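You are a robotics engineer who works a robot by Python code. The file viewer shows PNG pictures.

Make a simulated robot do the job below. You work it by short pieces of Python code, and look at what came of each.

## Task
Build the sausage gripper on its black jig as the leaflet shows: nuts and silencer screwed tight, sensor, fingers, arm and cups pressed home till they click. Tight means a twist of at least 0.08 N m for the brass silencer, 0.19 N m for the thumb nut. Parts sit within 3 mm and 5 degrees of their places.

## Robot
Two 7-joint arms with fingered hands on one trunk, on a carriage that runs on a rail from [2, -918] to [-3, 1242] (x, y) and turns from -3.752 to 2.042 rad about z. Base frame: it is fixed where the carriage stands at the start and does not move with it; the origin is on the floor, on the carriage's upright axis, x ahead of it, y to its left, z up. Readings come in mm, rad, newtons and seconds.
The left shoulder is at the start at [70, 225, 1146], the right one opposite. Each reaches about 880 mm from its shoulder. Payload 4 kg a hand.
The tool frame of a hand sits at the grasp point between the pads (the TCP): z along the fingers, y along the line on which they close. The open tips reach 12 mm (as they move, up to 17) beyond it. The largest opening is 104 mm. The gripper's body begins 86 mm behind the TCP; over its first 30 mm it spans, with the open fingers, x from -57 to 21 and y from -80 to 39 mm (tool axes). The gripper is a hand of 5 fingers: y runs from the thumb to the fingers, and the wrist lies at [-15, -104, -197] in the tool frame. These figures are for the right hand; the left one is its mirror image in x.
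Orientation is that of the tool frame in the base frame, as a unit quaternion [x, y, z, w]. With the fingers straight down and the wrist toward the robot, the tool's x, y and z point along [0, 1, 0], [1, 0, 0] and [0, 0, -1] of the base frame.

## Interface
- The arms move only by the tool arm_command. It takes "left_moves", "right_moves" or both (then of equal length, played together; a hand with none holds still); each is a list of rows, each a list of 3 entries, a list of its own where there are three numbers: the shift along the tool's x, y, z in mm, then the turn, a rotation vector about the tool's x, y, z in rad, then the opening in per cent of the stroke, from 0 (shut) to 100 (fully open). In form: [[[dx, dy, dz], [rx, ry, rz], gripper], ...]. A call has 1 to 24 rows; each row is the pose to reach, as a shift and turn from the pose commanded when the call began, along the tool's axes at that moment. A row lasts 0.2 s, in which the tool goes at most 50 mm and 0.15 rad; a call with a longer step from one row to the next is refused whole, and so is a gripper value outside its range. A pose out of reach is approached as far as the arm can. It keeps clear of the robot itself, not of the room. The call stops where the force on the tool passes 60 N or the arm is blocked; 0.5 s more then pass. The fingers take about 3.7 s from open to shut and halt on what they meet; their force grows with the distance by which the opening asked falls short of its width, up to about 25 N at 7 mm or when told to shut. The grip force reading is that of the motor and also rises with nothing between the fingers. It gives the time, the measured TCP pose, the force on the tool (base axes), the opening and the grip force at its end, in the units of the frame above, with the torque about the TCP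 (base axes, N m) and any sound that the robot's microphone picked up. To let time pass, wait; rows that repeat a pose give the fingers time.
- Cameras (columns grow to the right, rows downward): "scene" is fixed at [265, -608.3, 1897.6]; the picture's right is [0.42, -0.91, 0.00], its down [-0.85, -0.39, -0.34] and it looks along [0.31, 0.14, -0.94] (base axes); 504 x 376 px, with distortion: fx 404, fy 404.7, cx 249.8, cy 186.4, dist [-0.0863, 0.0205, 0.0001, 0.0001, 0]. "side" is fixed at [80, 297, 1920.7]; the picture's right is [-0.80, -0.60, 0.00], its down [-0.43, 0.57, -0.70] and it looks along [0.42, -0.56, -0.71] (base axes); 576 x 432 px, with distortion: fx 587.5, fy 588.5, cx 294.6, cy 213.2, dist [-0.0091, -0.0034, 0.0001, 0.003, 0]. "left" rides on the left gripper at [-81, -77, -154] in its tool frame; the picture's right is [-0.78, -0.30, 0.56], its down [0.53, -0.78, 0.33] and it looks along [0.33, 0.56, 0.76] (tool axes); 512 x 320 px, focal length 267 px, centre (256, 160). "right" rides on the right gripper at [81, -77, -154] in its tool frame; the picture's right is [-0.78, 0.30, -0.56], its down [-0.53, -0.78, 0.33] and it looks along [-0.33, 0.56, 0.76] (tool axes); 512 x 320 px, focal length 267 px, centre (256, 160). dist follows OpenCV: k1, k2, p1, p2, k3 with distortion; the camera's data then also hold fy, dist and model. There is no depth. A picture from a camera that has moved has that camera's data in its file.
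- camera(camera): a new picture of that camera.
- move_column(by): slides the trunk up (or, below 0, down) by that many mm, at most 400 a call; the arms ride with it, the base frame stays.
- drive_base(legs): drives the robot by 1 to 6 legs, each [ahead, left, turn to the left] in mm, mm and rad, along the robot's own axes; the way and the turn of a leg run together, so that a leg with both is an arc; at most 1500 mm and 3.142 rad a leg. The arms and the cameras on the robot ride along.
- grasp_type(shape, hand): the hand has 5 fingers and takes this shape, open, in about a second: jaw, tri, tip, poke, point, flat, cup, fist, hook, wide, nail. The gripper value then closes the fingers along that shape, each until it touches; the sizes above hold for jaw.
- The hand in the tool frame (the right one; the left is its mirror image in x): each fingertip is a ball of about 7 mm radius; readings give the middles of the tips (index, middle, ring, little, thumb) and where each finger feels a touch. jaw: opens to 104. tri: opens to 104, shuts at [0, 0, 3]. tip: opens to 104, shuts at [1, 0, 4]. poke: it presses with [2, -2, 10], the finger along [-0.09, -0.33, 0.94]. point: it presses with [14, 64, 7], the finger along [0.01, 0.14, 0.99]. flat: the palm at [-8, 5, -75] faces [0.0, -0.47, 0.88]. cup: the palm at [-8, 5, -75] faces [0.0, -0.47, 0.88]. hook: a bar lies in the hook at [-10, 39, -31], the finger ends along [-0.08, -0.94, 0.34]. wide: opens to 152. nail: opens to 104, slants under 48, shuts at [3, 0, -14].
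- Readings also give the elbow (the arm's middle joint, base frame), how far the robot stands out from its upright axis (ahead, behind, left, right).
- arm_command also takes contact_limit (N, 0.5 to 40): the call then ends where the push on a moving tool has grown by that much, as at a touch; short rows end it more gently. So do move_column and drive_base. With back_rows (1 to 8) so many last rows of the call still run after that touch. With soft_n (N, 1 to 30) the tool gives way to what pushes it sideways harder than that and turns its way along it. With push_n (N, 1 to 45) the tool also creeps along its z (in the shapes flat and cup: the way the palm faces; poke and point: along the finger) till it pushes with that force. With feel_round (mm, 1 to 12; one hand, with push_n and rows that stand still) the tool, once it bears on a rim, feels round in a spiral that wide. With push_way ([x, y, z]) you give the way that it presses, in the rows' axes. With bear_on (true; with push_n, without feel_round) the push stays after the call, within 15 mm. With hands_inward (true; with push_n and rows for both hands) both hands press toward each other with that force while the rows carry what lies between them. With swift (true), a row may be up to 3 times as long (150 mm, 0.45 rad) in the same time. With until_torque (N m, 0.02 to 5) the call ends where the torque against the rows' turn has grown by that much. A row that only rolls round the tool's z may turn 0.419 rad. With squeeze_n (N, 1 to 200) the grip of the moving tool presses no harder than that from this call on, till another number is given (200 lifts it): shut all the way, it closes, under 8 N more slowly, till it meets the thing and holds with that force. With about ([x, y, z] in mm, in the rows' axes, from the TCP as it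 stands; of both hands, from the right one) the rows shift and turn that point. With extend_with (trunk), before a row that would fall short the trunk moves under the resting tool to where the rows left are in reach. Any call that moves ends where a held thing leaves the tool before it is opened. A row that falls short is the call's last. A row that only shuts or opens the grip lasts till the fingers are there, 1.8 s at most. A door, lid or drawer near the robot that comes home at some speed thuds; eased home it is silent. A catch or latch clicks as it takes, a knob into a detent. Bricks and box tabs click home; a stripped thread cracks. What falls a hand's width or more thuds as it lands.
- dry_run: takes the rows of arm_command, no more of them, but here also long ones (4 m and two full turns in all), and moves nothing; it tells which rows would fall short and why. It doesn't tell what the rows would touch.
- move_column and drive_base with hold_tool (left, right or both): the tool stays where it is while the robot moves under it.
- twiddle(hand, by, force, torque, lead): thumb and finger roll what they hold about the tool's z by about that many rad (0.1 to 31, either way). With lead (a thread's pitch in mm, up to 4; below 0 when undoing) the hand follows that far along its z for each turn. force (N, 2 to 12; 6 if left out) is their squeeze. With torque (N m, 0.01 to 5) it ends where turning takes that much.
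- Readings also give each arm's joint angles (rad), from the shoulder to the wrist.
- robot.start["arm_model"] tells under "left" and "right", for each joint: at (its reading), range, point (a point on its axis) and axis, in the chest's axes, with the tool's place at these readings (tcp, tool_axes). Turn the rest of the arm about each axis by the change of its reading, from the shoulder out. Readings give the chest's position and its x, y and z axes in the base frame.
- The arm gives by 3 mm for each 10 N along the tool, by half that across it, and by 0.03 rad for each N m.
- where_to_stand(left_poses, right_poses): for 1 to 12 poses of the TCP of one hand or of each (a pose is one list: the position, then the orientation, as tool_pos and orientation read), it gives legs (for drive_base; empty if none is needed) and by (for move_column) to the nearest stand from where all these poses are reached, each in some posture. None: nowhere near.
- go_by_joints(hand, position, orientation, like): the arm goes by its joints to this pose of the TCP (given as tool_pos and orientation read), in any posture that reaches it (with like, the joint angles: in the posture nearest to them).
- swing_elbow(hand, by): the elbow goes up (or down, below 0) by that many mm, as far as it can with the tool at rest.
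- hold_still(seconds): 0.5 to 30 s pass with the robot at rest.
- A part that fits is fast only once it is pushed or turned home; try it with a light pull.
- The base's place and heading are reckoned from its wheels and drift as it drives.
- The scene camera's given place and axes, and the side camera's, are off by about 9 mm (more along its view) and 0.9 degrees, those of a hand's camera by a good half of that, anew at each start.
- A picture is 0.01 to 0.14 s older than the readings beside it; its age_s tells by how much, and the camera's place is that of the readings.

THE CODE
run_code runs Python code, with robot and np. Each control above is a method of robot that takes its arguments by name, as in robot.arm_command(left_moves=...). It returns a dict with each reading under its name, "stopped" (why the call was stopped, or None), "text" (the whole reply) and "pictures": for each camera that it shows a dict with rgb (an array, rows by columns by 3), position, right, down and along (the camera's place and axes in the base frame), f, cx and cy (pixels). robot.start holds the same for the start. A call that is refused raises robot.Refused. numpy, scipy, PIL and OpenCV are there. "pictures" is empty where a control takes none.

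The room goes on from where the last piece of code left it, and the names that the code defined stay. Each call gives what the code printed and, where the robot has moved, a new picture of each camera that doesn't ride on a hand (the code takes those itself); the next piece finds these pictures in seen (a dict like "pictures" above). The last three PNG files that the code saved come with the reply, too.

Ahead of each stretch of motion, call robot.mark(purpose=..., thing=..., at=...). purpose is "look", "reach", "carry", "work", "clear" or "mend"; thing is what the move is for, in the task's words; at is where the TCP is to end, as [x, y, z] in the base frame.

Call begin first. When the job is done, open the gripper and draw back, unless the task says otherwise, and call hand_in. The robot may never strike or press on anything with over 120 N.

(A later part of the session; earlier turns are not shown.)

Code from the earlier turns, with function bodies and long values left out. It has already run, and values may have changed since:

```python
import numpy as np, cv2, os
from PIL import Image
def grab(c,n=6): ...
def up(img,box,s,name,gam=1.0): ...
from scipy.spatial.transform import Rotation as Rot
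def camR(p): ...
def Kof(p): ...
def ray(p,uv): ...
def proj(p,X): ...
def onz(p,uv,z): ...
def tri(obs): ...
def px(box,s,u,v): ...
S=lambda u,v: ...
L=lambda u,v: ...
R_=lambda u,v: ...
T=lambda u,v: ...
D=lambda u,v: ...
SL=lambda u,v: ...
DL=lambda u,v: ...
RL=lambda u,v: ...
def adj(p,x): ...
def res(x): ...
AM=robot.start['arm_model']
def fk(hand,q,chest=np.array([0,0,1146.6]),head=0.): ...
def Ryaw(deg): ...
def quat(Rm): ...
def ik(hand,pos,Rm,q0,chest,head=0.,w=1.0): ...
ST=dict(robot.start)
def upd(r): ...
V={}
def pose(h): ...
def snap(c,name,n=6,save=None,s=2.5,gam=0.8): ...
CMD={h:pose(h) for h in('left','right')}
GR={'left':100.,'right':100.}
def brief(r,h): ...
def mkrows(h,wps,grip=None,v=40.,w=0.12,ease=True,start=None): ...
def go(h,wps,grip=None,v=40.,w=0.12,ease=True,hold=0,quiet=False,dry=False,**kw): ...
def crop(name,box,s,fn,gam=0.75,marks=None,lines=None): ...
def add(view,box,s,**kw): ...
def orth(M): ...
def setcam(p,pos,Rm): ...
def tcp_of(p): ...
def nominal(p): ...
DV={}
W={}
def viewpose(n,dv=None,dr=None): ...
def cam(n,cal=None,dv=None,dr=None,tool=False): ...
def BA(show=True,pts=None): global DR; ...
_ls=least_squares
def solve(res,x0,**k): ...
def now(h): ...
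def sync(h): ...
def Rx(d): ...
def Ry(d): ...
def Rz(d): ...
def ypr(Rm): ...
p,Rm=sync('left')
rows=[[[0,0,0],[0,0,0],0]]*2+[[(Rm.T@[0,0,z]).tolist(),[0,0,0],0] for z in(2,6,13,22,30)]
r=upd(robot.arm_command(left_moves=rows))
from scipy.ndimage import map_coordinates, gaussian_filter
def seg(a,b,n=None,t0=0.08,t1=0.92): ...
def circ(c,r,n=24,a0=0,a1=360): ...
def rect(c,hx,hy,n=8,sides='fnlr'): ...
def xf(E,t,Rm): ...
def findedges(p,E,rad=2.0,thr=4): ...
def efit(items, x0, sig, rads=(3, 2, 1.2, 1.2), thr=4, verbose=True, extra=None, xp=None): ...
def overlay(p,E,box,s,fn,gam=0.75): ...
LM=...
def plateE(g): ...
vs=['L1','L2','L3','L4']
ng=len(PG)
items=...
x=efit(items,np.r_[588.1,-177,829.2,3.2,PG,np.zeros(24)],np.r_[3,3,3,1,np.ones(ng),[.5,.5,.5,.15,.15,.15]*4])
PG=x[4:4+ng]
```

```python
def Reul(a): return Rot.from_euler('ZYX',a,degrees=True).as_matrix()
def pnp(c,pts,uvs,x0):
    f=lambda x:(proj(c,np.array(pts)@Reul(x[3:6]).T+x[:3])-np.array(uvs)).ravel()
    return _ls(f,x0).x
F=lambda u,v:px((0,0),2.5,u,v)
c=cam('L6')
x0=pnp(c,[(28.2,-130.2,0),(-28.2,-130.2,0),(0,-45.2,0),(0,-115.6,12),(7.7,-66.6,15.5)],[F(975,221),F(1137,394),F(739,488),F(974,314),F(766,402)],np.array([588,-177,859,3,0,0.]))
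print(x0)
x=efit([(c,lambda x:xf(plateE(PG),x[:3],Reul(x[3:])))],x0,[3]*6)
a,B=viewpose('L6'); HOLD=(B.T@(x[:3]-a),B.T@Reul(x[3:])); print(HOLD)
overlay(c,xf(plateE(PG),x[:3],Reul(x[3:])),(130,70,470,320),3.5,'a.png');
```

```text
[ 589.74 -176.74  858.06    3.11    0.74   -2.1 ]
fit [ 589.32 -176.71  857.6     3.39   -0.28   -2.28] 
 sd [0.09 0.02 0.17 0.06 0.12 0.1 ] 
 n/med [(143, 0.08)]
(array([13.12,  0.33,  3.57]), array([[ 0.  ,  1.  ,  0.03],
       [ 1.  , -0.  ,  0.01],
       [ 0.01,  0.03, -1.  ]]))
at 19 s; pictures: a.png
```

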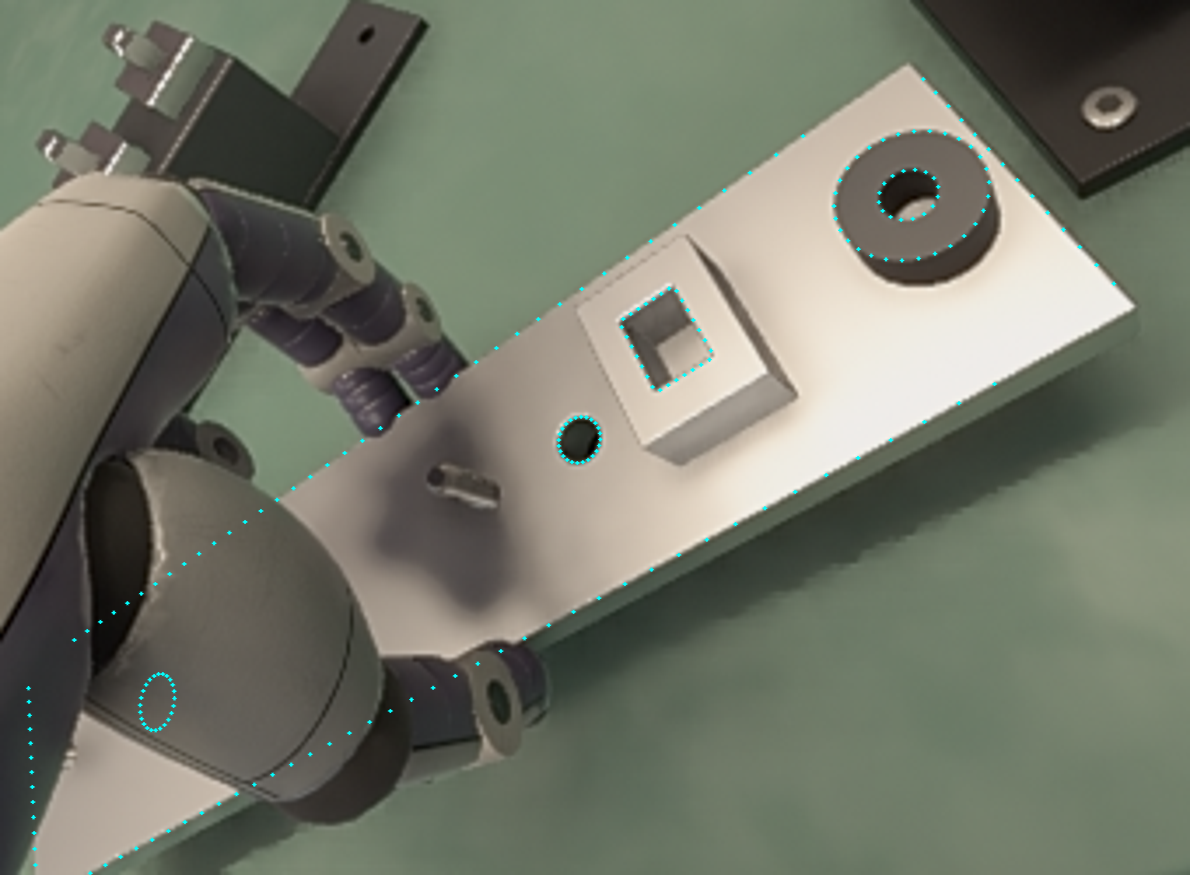

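```python
def tool_for(hold,pos,Ro=np.eye(3)):
    Rt=Ro@hold[1].T; return np.array(pos,float)-Rt@hold[0],Rt
sync('left')
go('left',[tool_for(HOLD,(590,-190,915),Rz(2.5)),tool_for(HOLD,(600,-350,950),Rz(0.5))],grip=0,v=35)
snap('left','L7',save='a.png'); V['L7']['mask']=LM
```

```text
time: 21.0
left_tool_pos: [598.7, -365.0, 953.8]
left_orientation: [0.705, 0.709, 0.016, -0.007]
left_force: [-0.5, -0.6, -6.2]
left_moment: [-0.01, 0.0, -0.03]
left_opening: 44.7
left_grip_force: 25.7
left_shape: tri
left_fingertips: [[-7.8, 30.6, 3.7], [8.4, 31.2, 3.8], [25.1, -3.8, -65.3], [37.4, -4.5, -71.4], [0.2, -32.6, 4.0]]
left_touch: [[-7.3, 27.2, 4.6], [9.5, 27.4, 4.1], -, -, [0.0, -28.7, 3.0]]
left_joint angles: [1.45, 0.538, -1.401, 1.794, 0.86, -1.501, 1.215]
left_elbow: [370.7, -60.3, 1108.7]
left joints allow a turn about the tool's z of: [3.491, -2.269]
chest position: [2.0, -447.6, 1144.3]
stopped: None | err [-0.98 -1.76  0.68] [-0.08  0.09  0.05]
at 21 s; pictures: scene, side, a.png
```

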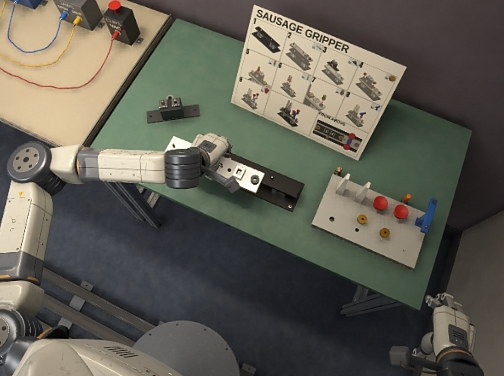

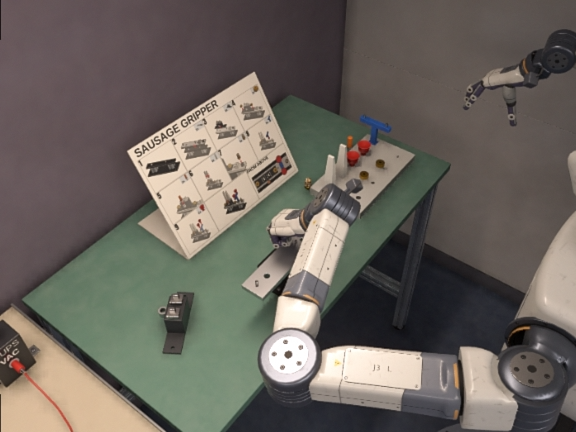

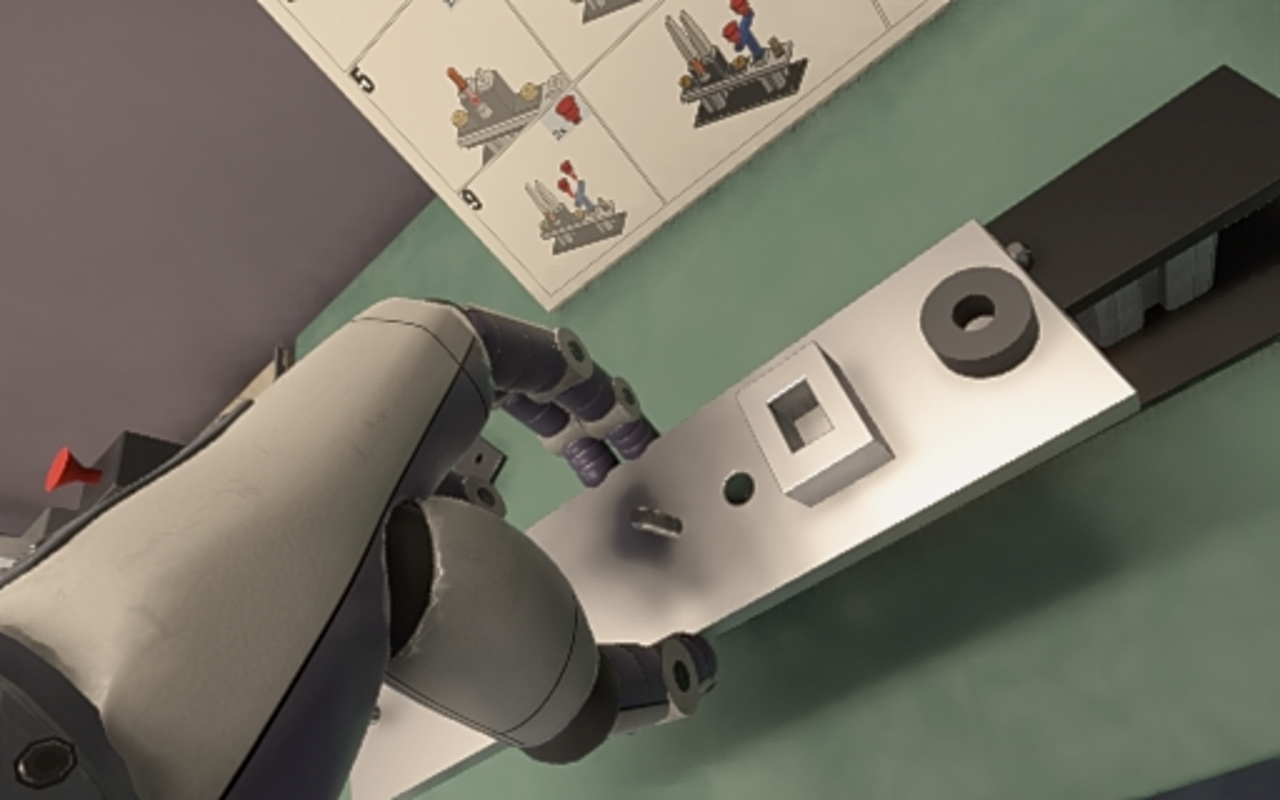

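```python
crop('L7',(160,0,340,110),7,'b.png',1.0)
plm=(np.array([(340,640),(975,205),(1155,395),(1150,430),(400,820),(340,820)])/2.5).tolist()
V['L7']['mask']=LM+[plm]; V['L6']['mask']=LM+[plm]
RM=[[(511-a,b) for a,b in LM[0]]]
V['R0']['mask']=RM; V['R1']['mask']=RM
# jig: x,y,ztop,yaw, top hx,hy, top thickness, base hx,hy, base top dz, base bottom dz
def jigE(g,side):
    E=[rect((0,0,0),g[4],g[5],24,'fn'),rect((0,0,0),g[4],g[5],8,'lr'),rect((0,0,g[10]),g[7],g[8],24,'n')]
    if 'l' in side: E+=[rect((0,0,g[9]),g[7],g[8],12,'l')]
    if 'L' in side: E+=[rect((0,0,g[10]),g[7],g[8],12,'l')]
    if 'f' in side: E+=[seg((g[7],g[8],g[9]),(g[7],g[8]-18,g[9]),5)]
    return xf(np.vstack(E),g[:3],Rz(g[3]))
JG=np.array([651.7,-451.5,876.6,0.1,21.2,124,10,45,129,-51.5,-57.5])
vs=[('L1','L'),('L2','Lf'),('L3','Lf'),('L4','Lf'),('L6','Lf'),('L7',''),('R0','l')]
items=[((lambda x,i=i,n=n:cam(n,dv=x[11+6*i:17+6*i]*[1,1,1,.01,.01,.01])),(lambda x,s=s:jigE(x,s))) for i,(n,s) in enumerate(vs)]
x=efit(items,np.r_[JG,np.zeros(42)],np.r_[2,2,2,.5,np.ones(7),[.5,.5,.5,.15,.15,.15]*7],rads=(2,1.2,1,1))
JG=x[:11]
for i,(n,s) in enumerate(vs): DV[n]=x[11+6*i:17+6*i]*[1,1,1,.01,.01,.01]
E=np.vstack([jigE(JG,''),xf(np.vstack([circ((0,-45.1,0),4,12),circ((0,-45.1,11),3,12)]),JG[:3],Rz(JG[3]))])
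overlay(cam('L7'),E,(380,15,512,170),7,'a.png');
```

```text
fit [ 650.42 -450.56  879.12    0.08   21.65  123.9    10.     45.    129.45  -52.55  -57.53   -0.01   -0.03    0.16    0.03   -0.01    0.02   -0.14    0.04
   -0.15   -0.01    0.05    0.02    0.34   -0.43   -0.02   -0.07    0.01    0.12    0.32    0.76   -0.1     0.01    0.01    0.05   -0.02   -0.52   -0.12
   -0.09   -0.01    0.01   -0.64    0.01   -0.13    0.02   -0.04   -0.11    0.23    0.11    0.21    0.18    0.08   -0.05] 
 sd [0.45 0.36 0.56 0.05 0.06 0.29 1.   0.23 0.32 0.29 0.42 0.42 0.4  0.46 0.1  0.12 0.12 0.36 0.31 0.38 0.12 0.13 0.12 0.32 0.25 0.33 0.12 0.12 0.12 0.32 0.26
 0.38 0.14 0.14 0.12 0.31 0.25 0.32 0.12 0.12 0.11 0.35 0.47 0.39 0.14 0.14 0.13 0.41 0.39 0.42 0.11 0.11 0.1 ] 
 n/med [(33, 0.01), (30, 0.01), (26, 0.04), (18, 0.02), (30, 0.01), (22, 0.06), (83, 0.12)]
at 21 s; pictures: b.png, a.png
```

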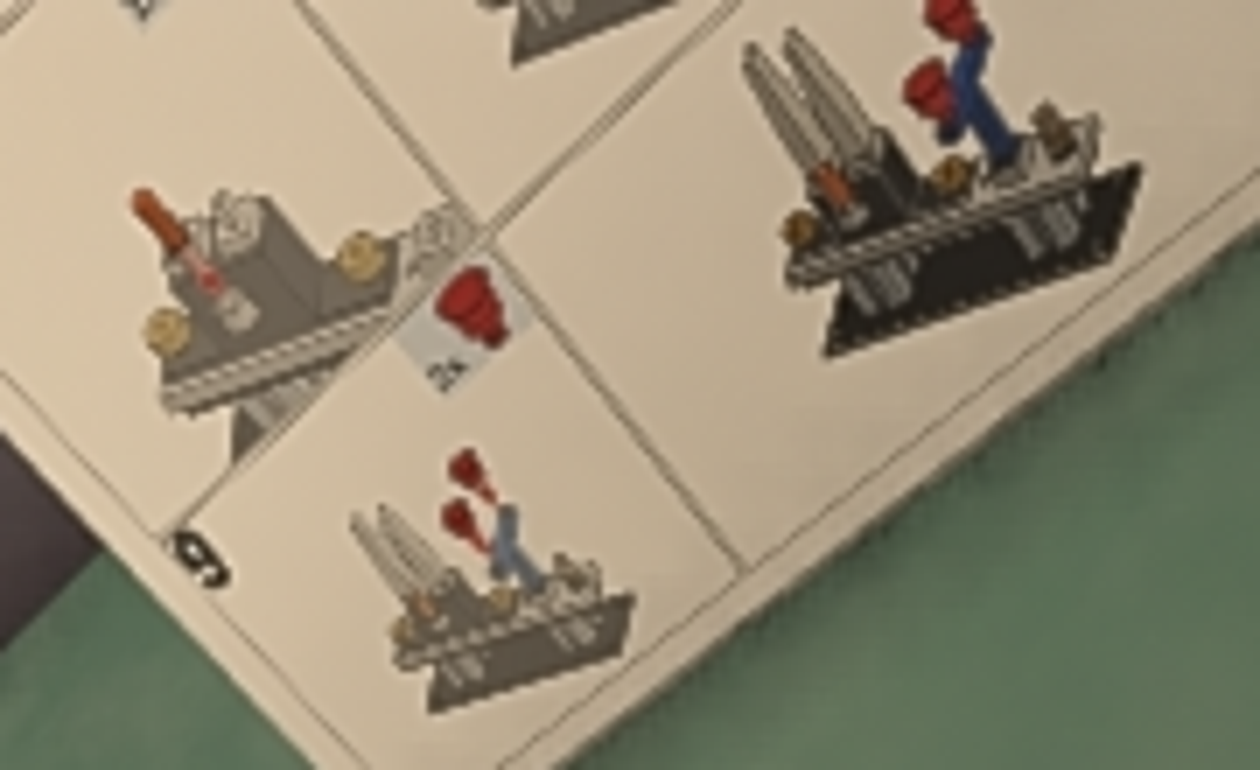

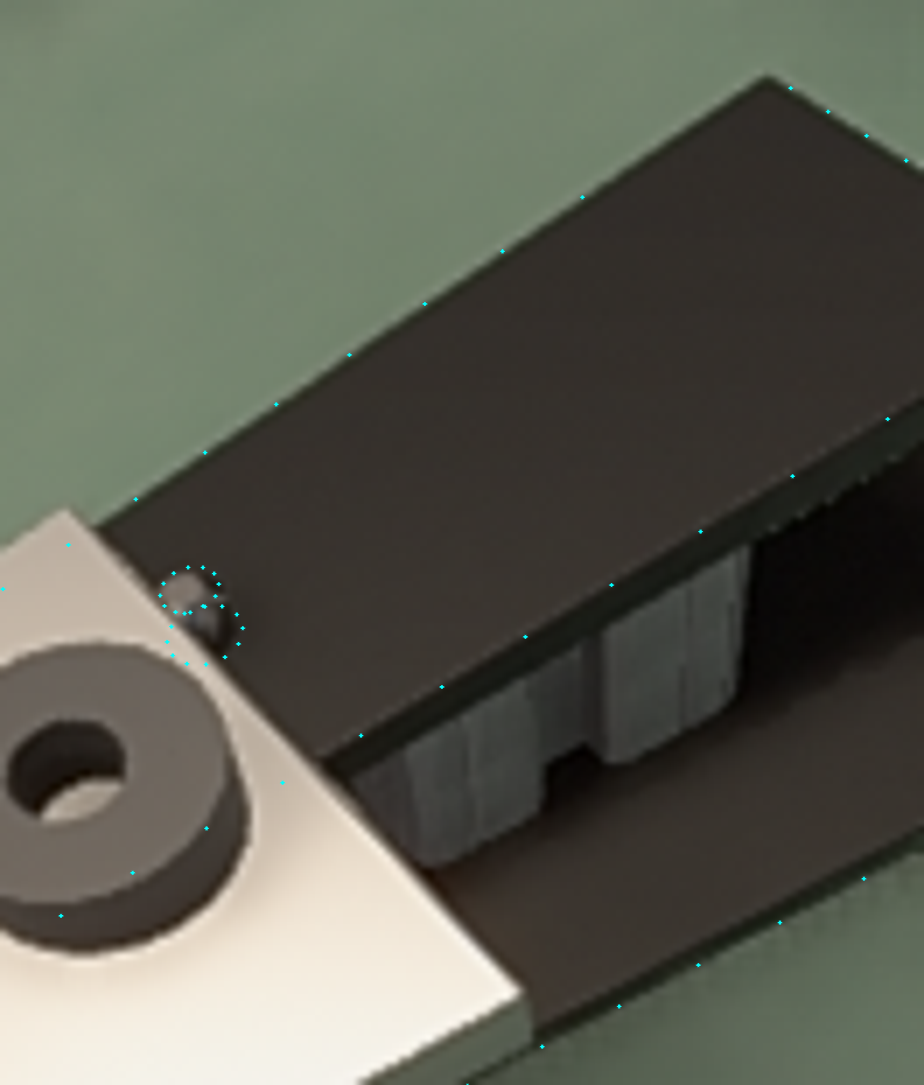

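```python
def heldfit(n,Ef,hold,sig=(2,2,2,2,2,2),rads=(3,2,1.2,1.2)):
    a,B=viewpose(n); t=a+B@hold[0]; e=Rot.from_matrix(B@hold[1]).as_euler('ZYX',degrees=True)
    x=efit([(cam(n),lambda x:xf(Ef,x[:3],Reul(x[3:])))],np.r_[t,e],sig,rads=rads)
    return x,(B.T@(x[:3]-a),B.T@Reul(x[3:]))
V['L7']['mask']=LM
x,HOLD=heldfit('L7',plateE(PG),HOLD); print(HOLD[0])
sync('left')
go('left',[tool_for(HOLD,(645,-441,924),Rz(0.1)),tool_for(HOLD,(651,-450.6,906),Rz(0.1))],grip=0,v=25)
snap('left','L8',save='a.png'); V['L8']['mask']=LM
x,HOLD=heldfit('L8',plateE(PG),HOLD); print(HOLD[0])
```

```text
fit [ 599.35 -351.51  950.27    0.52    0.03   -0.37] 
 sd [0.09 0.02 0.17 0.06 0.12 0.1 ] 
 n/med [(143, 0.08)]
[12.99  0.38  3.82]
time: 23.1
left_tool_pos: [651.3, -462.1, 908.8]
left_orientation: [0.708, 0.706, 0.019, -0.005]
left_force: [0.4, -0.8, -5.3]
left_moment: [-0.01, 0.0, -0.05]
left_opening: 44.0
left_grip_force: 24.8
left_shape: tri
left_fingertips: [[-8.5, 31.4, 3.5], [8.4, 31.2, 3.8], [25.1, -3.8, -65.3], [37.4, -4.5, -71.4], [0.2, -32.6, 4.0]]
left_touch: [[-9.5, 27.4, 4.6], [8.1, 27.1, 3.4], -, -, [0.4, -29.1, 3.0]]
left_joint angles: [1.407, 0.216, -1.459, 1.414, 0.768, -1.396, 1.203]
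left_elbow: [402.2, -168.7, 1090.4]
left joints allow a turn about the tool's z of: [1.92, -1.396]
chest position: [0.9, -447.8, 1144.3]
stopped: None | err [ 0.77  1.63 -0.49] [-0.35 -0.31 -0.01]
fit [ 651.74 -449.48  905.74   -0.12   -0.29    0.15] 
 sd [0.09 0.02 0.17 0.06 0.12 0.1 ] 
 n/med [(143, 0.08)]
[12.87  0.29  3.42]
at 23 s; pictures: scene, side, a.png
```

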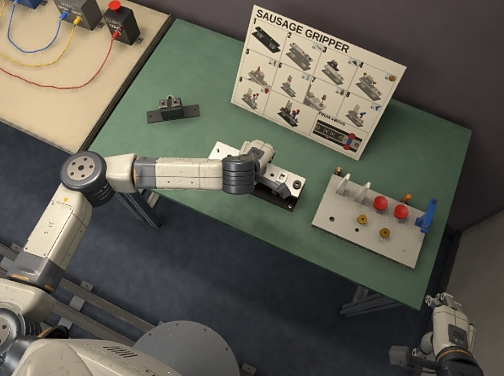

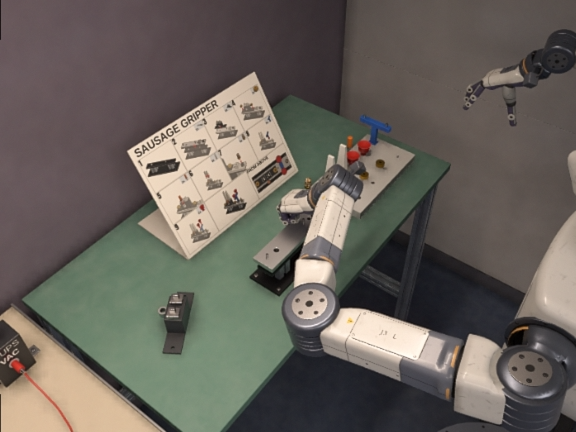

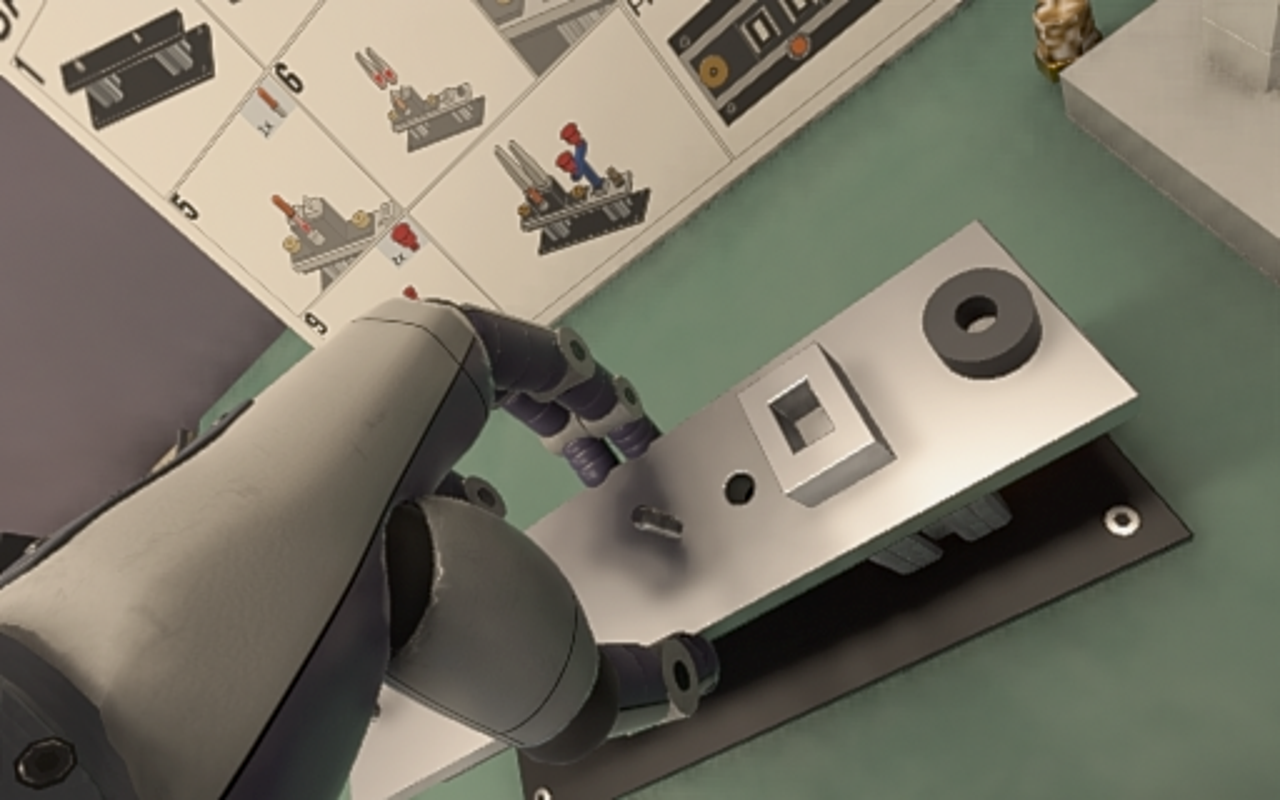

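```python
crop('L8',(90,0,370,125),5,'b.png',1.0)
E=np.vstack([xf(np.vstack([rect((0,0,JG[9]),JG[7],JG[8],30,'nlr'),rect((0,0,JG[10]),JG[7],JG[8],30,'n')]),JG[:3],Rz(JG[3])),np.c_[[W['jig_scr_nr'],W['jig_scr_nl']],np.zeros((2,3))]])
overlay(cam('L8'),E,(195,160,495,320),5,'a.png');
crop('L8',(400,0,512,120),7,'c.png',1.0);
```

```text
at 23 s; pictures: b.png, a.png, c.png
```

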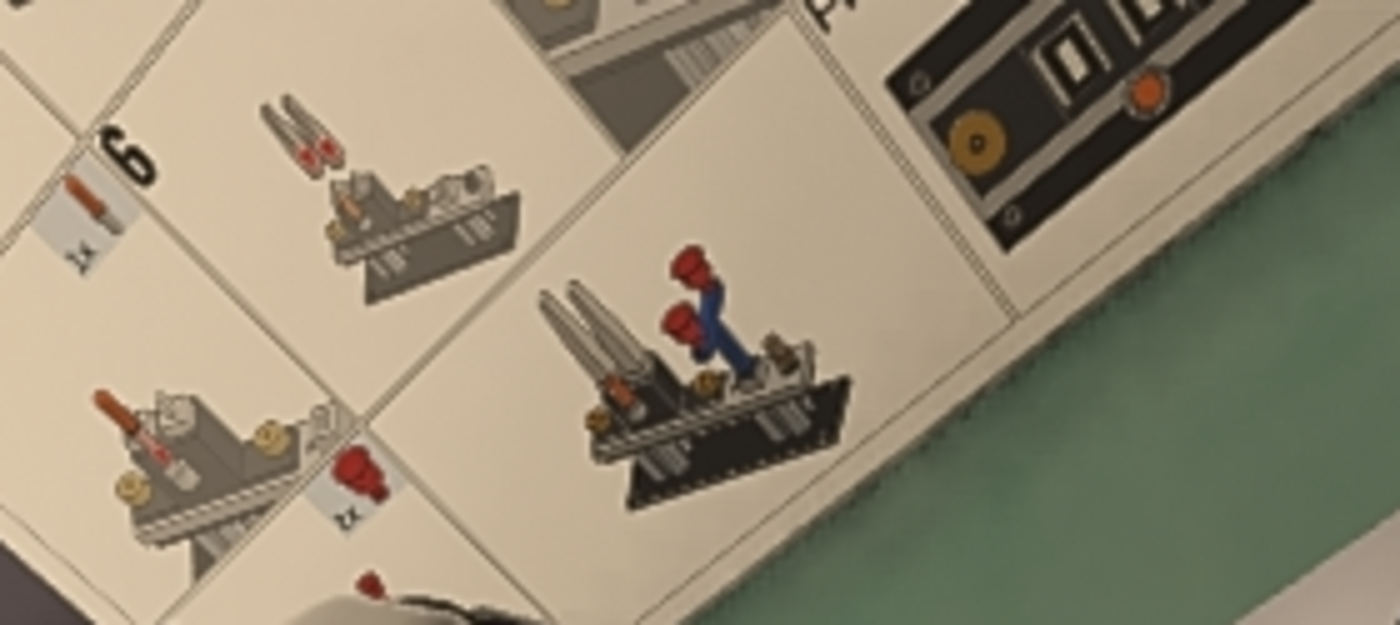

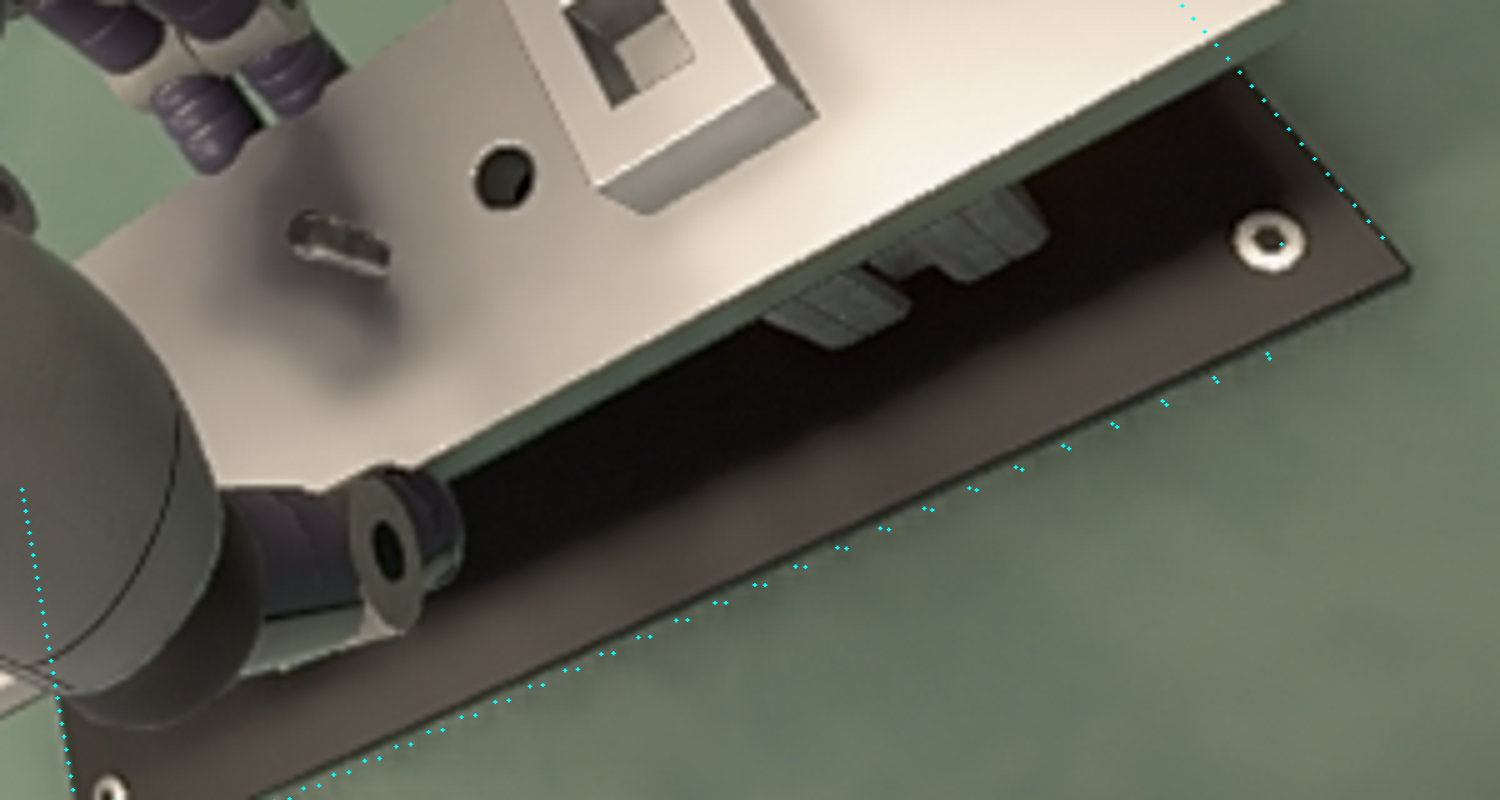

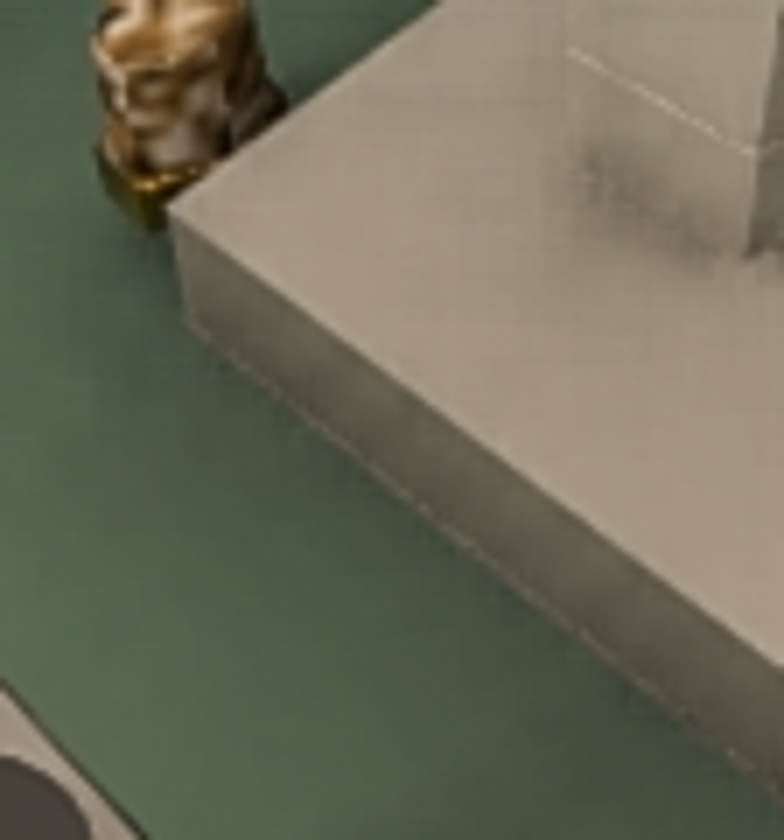

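```python
c=cam('L8')
for z in (826.5,828.4,830):
    print(z,onz(c,px((195,160),5,1270,239),z),onz(c,px((195,160),5,107,796),z))
V['L8']['mask']=LM+[plm]; c=cam('L8')
def baseE(g): return xf(np.vstack([rect((0,0,JG[9]),JG[7],JG[8],40,'lr'),rect((0,0,JG[10]),JG[7],JG[8],40,'n')]),g[:3],Rz(g[3]))
xj=efit([(c,baseE)],JG[:4]+[2,0,0,0],[3,3,1,1])
V['L8']['mask']=LM
for n,pts in [('L2',[(871,587),(593,327)]),('L3',[(929,433),(652,153)])]:
    b,s=((345,0),6) if n=='L2' else ((270,0),5)
    print(n,[onz(cam(n),px(b,s,*q),828.4) for q in pts])
print(onz(cam('L7'),px((380,15),7,186,594),889))
```

```text
826.5 [ 618.85 -568.87  826.5 ] [ 618.93 -330.23  826.5 ]
828.4 [ 618.49 -568.73  828.4 ] [ 618.57 -332.02  828.4 ]
830 [ 618.19 -568.62  830.  ] [ 618.27 -333.54  830.  ]
fit [ 651.91 -450.96  879.11    0.12] 
 sd [0.15 0.14 1.   0.05] 
 n/med [(36, 0.07)]
L2 [array([ 617.08, -333.79,  828.4 ]), array([ 685.18, -333.69,  828.4 ])]
L3 [array([ 617.41, -333.68,  828.4 ]), array([ 684.9 , -333.38,  828.4 ])]
[ 650.9  -495.34  889.  ]
at 23 s; pictures: none, as the robot has not moved
```

```python
a,B=viewpose('L8'); CMD['left']=(a,B)
go('left',[tool_for(HOLD,(652.1,-450.7,902),Rz(0.1)),tool_for(HOLD,(652.1,-450.7,884),Rz(0.1))],grip=0,v=1.5,ease=False,contact_limit=4)
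snap('left','L9',save='a.png'); V['L9']['mask']=LM
x,H2=heldfit('L9',plateE(PG),HOLD); print(H2[0])
V['L9']['mask']=LM+[plm]; xj=efit([(cam('L9'),baseE)],xj,[3,3,1,1]); V['L9']['mask']=LM
```

```text
time: 26.3
left_tool_pos: [650.8, -462.0, 891.3]
left_orientation: [0.706, 0.708, 0.022, -0.01]
left_force: [0.1, 0.6, -5.1]
left_moment: [-0.02, -0.04, 0.0]
left_opening: 44.0
left_grip_force: 25.3
left_shape: tri
left_fingertips: [[-8.5, 32.3, 3.5], [7.9, 31.5, 5.1], [25.1, -3.8, -65.3], [37.4, -4.5, -71.4], [0.2, -32.6, 4.0]]
left_touch: [[-9.2, 26.8, 3.9], [7.6, 27.8, 4.8], -, -, [-0.5, -28.2, 3.1]]
left_joint angles: [1.382, 0.209, -1.47, 1.398, 0.747, -1.388, 1.211]
left_elbow: [397.9, -169.6, 1084.4]
left joints allow a turn about the tool's z of: [1.92, -1.396]
chest position: [0.9, -447.9, 1144.2]
stopped in row 14 (left hand): the force on the tool changed by as much as was asked; the commanded pose now lies on the row's line, as far along as the tool got
stopped: stopped in row 14 (left hand): the force on the tool changed by as much as was asked; the commanded pose now lies on the row's line, as far along as the tool got | err [-0.96  1.67  4.31] [ 0.7  -0.1   0.16]
fit [ 651.37 -449.33  888.35    0.06    0.25    0.13] 
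 sd [0.09 0.02 0.17 0.06 0.12 0.1 ] 
 n/med [(144, 0.12)]
[12.78  0.82  3.66]
fit [ 650.95 -450.2   879.09    1.02] 
 sd [0.17 0.14 1.   0.08] 
 n/med [(31, 0.18)]
at 26 s; pictures: scene, side, a.png
```

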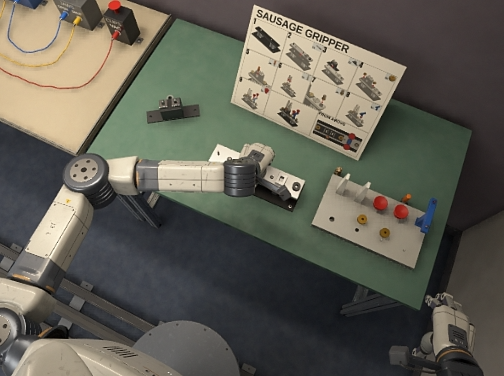

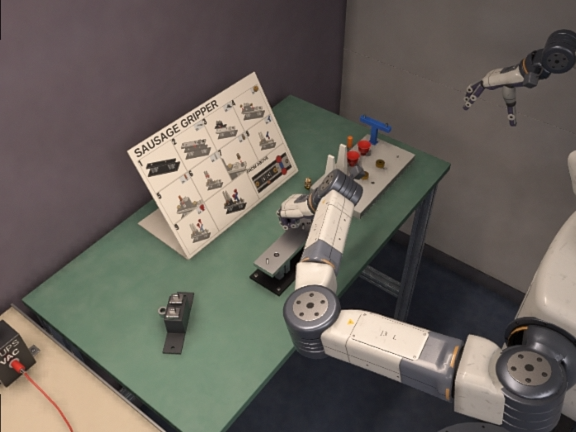

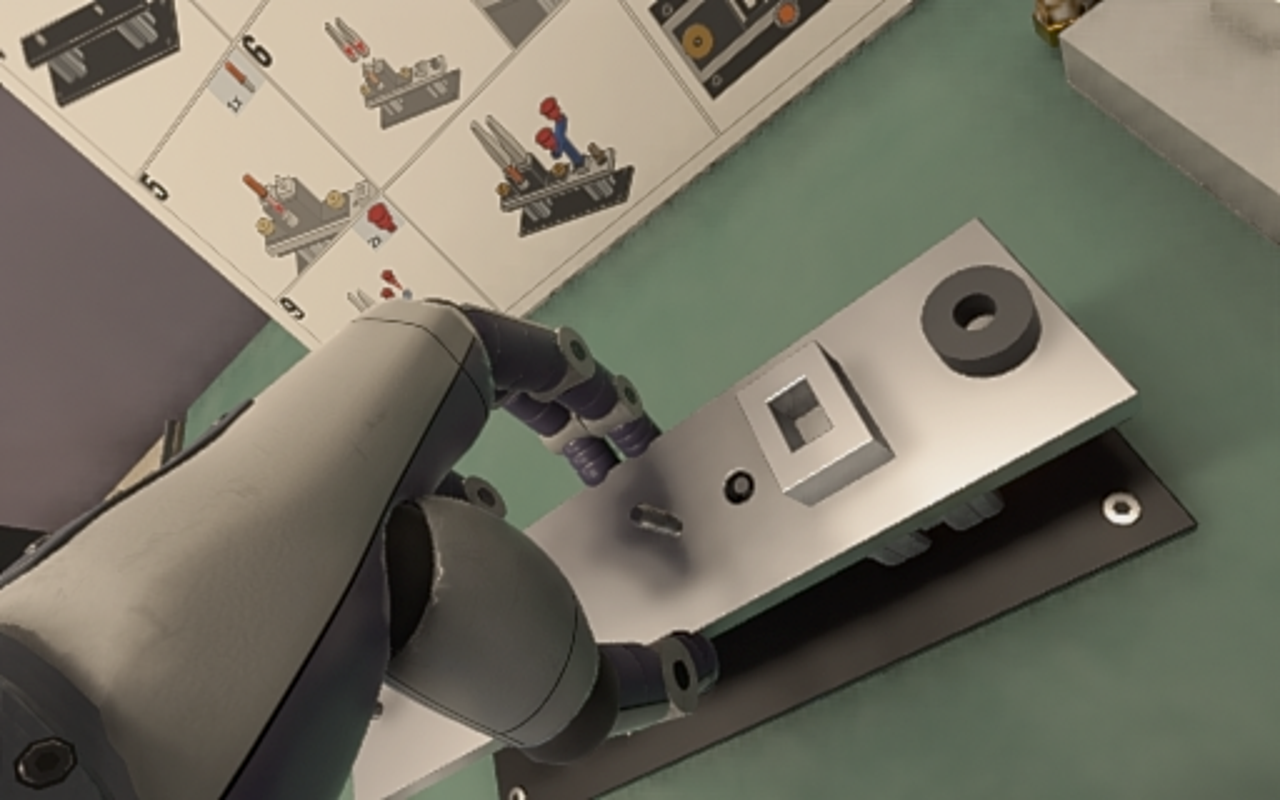

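```python
robot.mark(purpose='clear',thing='plate',at=[651,-462,940])
p,Rm=sync('left')
go('left',[(p+[0,0,-1.5],Rm)],grip=0,quiet=True); print(ST['left_force'])
go('left',[(p+[0,0,-1.5],Rm)],grip=80)
snap('left','L10',save='a.png'); V['L10']['mask']=LM
xp,_=heldfit('L10',plateE(PG),HOLD)
sync('left')
go('left',[(p+[0,5,50],Rm),((720,-200,965),Ryaw(-45)),((741.8,-132,930),Ryaw(-56.3)),((741.8,-132,860),Ryaw(-56.3))],dry=True)
print(robot.where_to_stand(left_poses=[[741.8,-132,860]+quat(Ryaw(-56.3)),[741.8,-132,930]+quat(Ryaw(-56.3)),[651,-405,928]+quat(Ryaw(90)),[651,-405,960]+quat(Ryaw(90))])['text'])
```

```text
stopped: None | err [0.26 0.16 1.28] [ 0.03 -0.11  0.01]
[1.8, -0.2, -3.4]
time: 28.6
left_tool_pos: [650.2, -464.1, 891.7]
left_orientation: [0.706, 0.708, 0.018, -0.012]
left_force: [-0.2, 0.0, -0.2]
left_mean force: [0.55, 0.08, -0.25]
left_moment: [0.04, 0.0, 0.01]
left_opening: 83.6
left_grip_force: 0.0
left_shape: tri
left_fingertips: [[-9.2, 49.2, 3.6], [9.1, 48.6, 4.0], [24.9, -7.4, -54.5], [36.0, -7.8, -62.0], [-0.6, -49.9, 3.2]]
left_joint angles: [1.379, 0.208, -1.466, 1.395, 0.75, -1.386, 1.21]
left_elbow: [400.0, -169.1, 1081.4]
left joints allow a turn about the tool's z of: [1.92, -1.396]
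chest position: [0.7, -447.4, 1145.4]
stopped: None | err [-0.34 -1.84  1.78] [-0.13  0.37  0.02]
fit [ 651.96 -450.16  889.81    0.1     0.22    0.17] 
 sd [0.09 0.02 0.17 0.06 0.12 0.1 ] 
 n/med [(143, 0.09)]
15 every row is in reach
left fingertips at the last pose, as now bent (base frame): [[763.0, -177.0, 855.0], [778.0, -167.0, 855.0], [760.0, -112.0, 914.0], [768.0, -105.0, 921.0], [715.0, -90.0, 855.0]]
legs: [[0.4, 148.3, 0.0], [0.0, 0.0, -1.047]]
by: 0.0
at 29 s; pictures: scene, side, a.png
```

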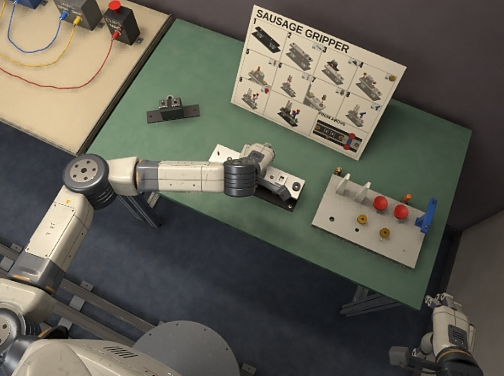

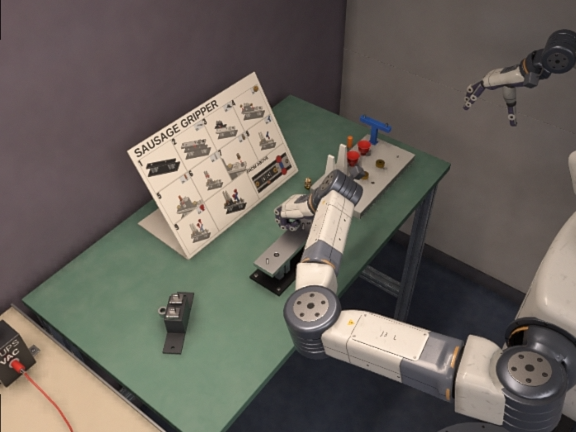

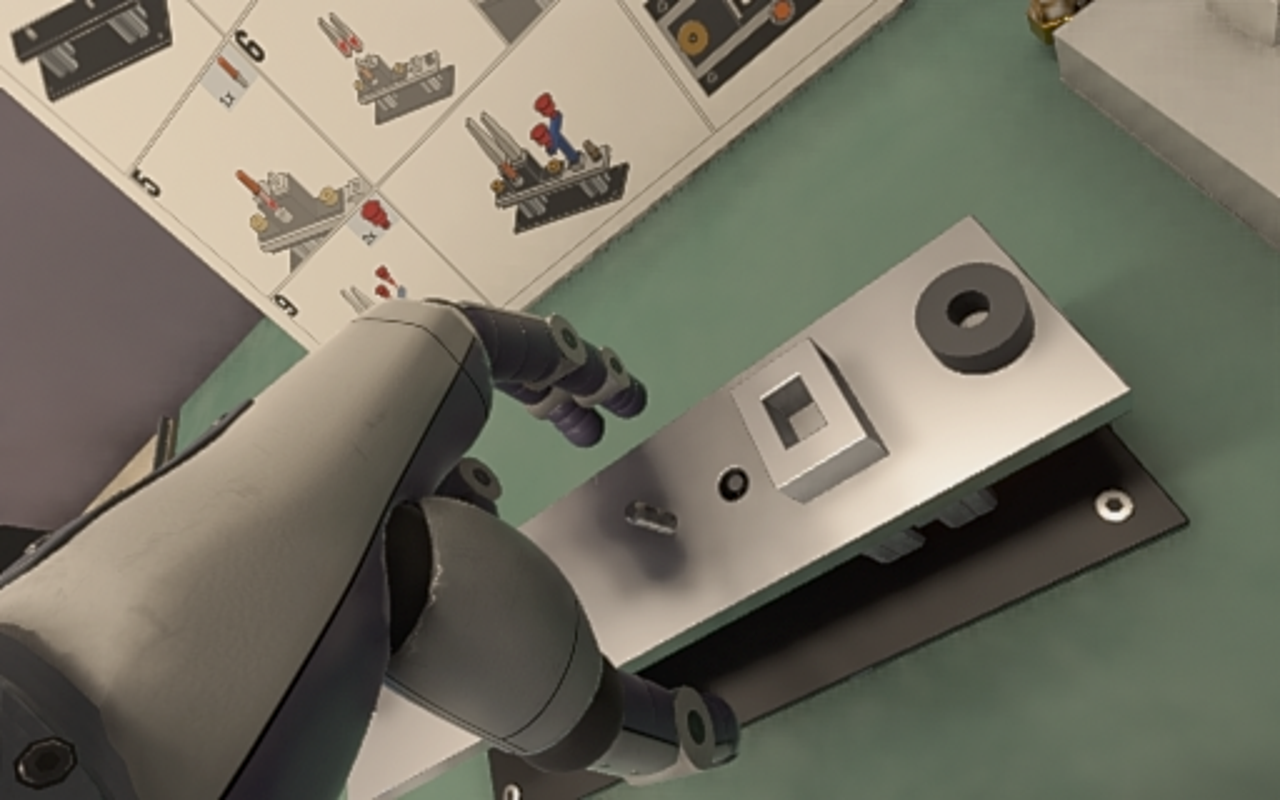

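```python
def dry(h,wps):
    p0,Rs=CMD[h]; rows=[]; prev=np.zeros(3)
    for a,b in wps:
        rows.append([(Rs.T@(np.array(a,float)-p0)).tolist(),Rot.from_matrix(Rs.T@b).as_rotvec().tolist(),GR[h]])
    print(robot.dry_run(**{h+'_moves':rows})['text'])
dry('left',[((651,-455,940),Ryaw(0)),((720,-200,965),Ryaw(-45)),((741.8,-132,930),Ryaw(-56.3)),((741.8,-132,860),Ryaw(-56.3)),((735,-135,910),Ryaw(-56.3)),((670,-250,980),Ryaw(10)),((651,-370,980),Ryaw(70)),((651,-405,970),Ryaw(90)),((651,-405,928),Ryaw(90))])
def postures(h,pos,Rm,chest,head):
    rg=np.array(AM[h]['range']); out=[]
    t=np.array([-15 if h=='right' else 15,-104,-197.]); wr=np.array(pos)+Rm@t
    sh=chest+Rz(np.degrees(head))@[70,225 if h=='left' else -225,0]
    return round(float(np.linalg.norm(wr-sh)))
for hd in(0,-0.15,-0.25):
    print(hd,[postures('left',p,Ryaw(y),np.array([1,-447,1145.]),hd) for p,y in[((741.8,-132,860),-56.3),((651,-405,928),90)]])
```

```text
every row is in reach
left fingertips at the last pose, as now bent (base frame): [[660.0, -355.0, 923.0], [642.0, -355.0, 923.0], [626.0, -411.0, 982.0], [615.0, -412.0, 989.0], [651.0, -454.0, 924.0]]
0 [658, 634]
-0.15 [631, 599]
-0.25 [615, 575]
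at 29 s; pictures: scene, side
```

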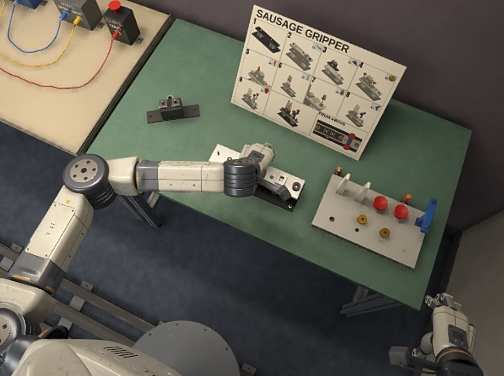

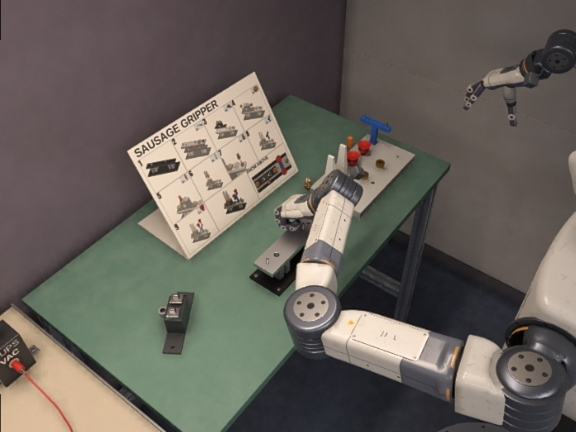

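```python
robot.mark(purpose='reach',thing='gripper body',at=[741.8,-132,860])
Rb=Ryaw(-56.3)@Ry(2.5)
print(postures('left',(741.8,-132,860),Rb,np.array([1,-447,1145.]),0))
p,Rm=sync('left')
go('left',[(p+[0,3,48],Rm),((675,-320,962),Ryaw(-22)),((730,-165,950),Ryaw(-52)@Ry(2.5)),((741.8,-132,922),Rb)],grip=85,v=38)
snap('left','L11',save='a.png',gam=0.7); snap('scene','S11'); snap('side','D11');
```

```text
650
time: 31.7
left_tool_pos: [743.3, -133.7, 920.9]
left_orientation: [0.957, 0.288, 0.021, -0.002]
left_force: [-0.1, -0.3, 0.2]
left_moment: [0.02, 0.01, 0.01]
left_opening: 87.6
left_grip_force: 0.1
left_shape: tri
left_fingertips: [[-9.2, 50.6, 4.1], [8.5, 50.7, 4.6], [24.9, -7.4, -54.5], [36.0, -7.8, -62.0], [0.0, -52.4, 2.6]]
left_joint angles: [1.403, 0.518, -1.096, 0.546, 1.709, -1.274, -1.089]
left_elbow: [371.7, -69.0, 1101.5]
left joints allow a turn about the tool's z of: [0.0, -2.618]
chest position: [0.9, -445.6, 1144.0]
stopped: None | err [ 1.5 -1.7 -1.1] [-0.47 -0.16 -0.21]
at 32 s; pictures: scene, side, a.png
```

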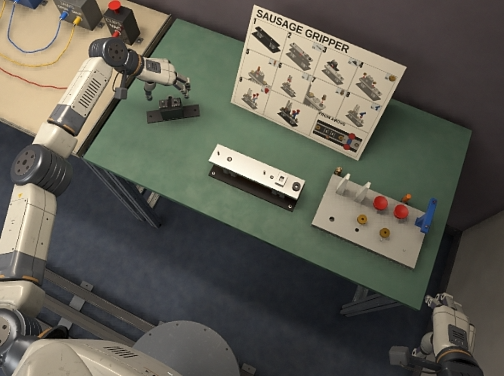

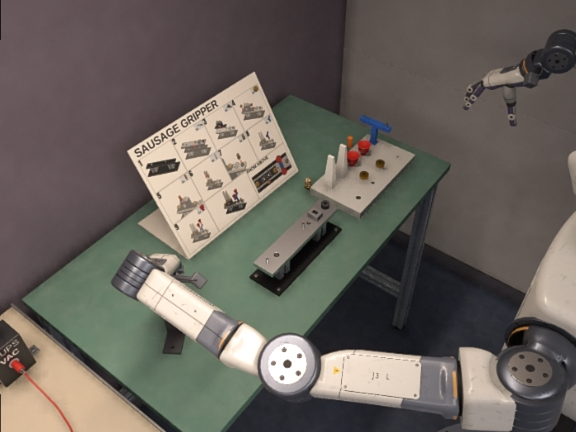

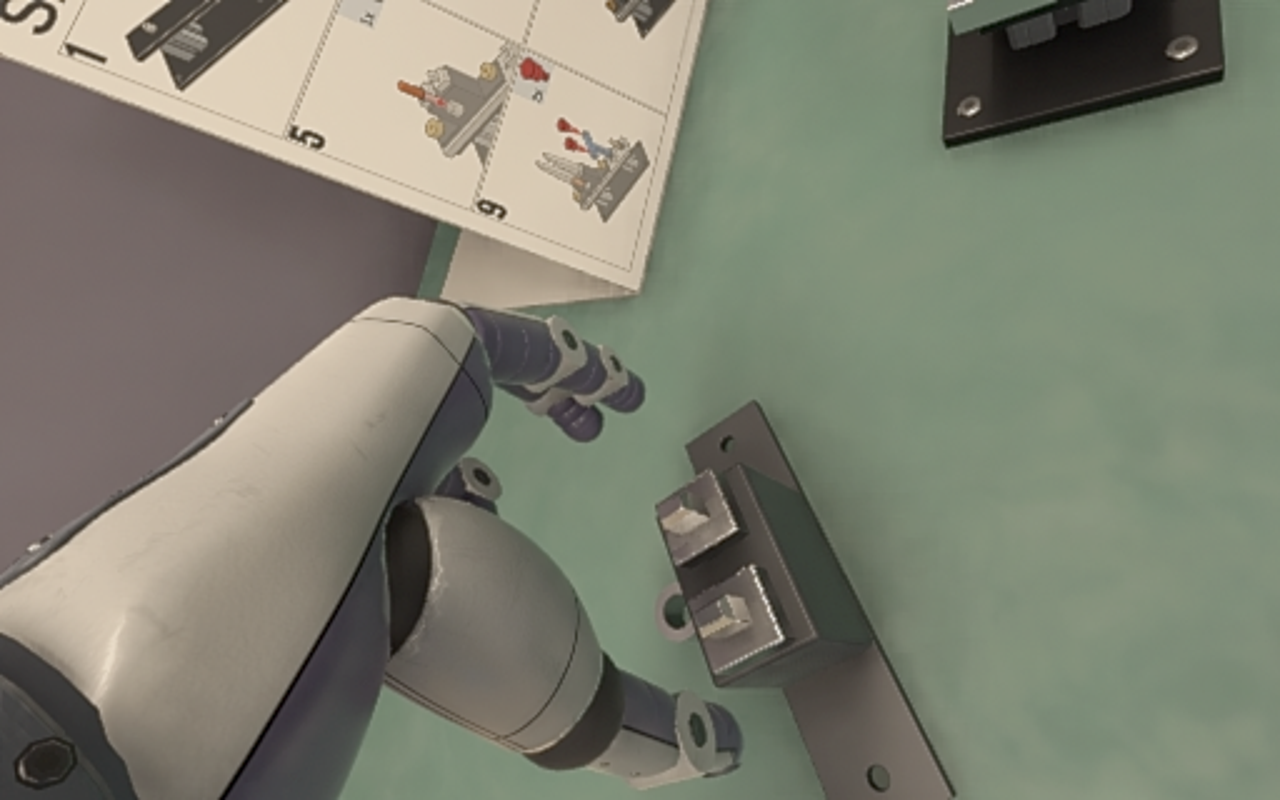

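```python
crop('L11',(250,150,400,320),7,'a.png',0.7)
crop('L11',(360,0,512,70),6,'b.png',0.7)
crop('S11',(200,135,315,220),9,'c.png',1.0);
```

```text
at 32 s; pictures: a.png, b.png, c.png
```

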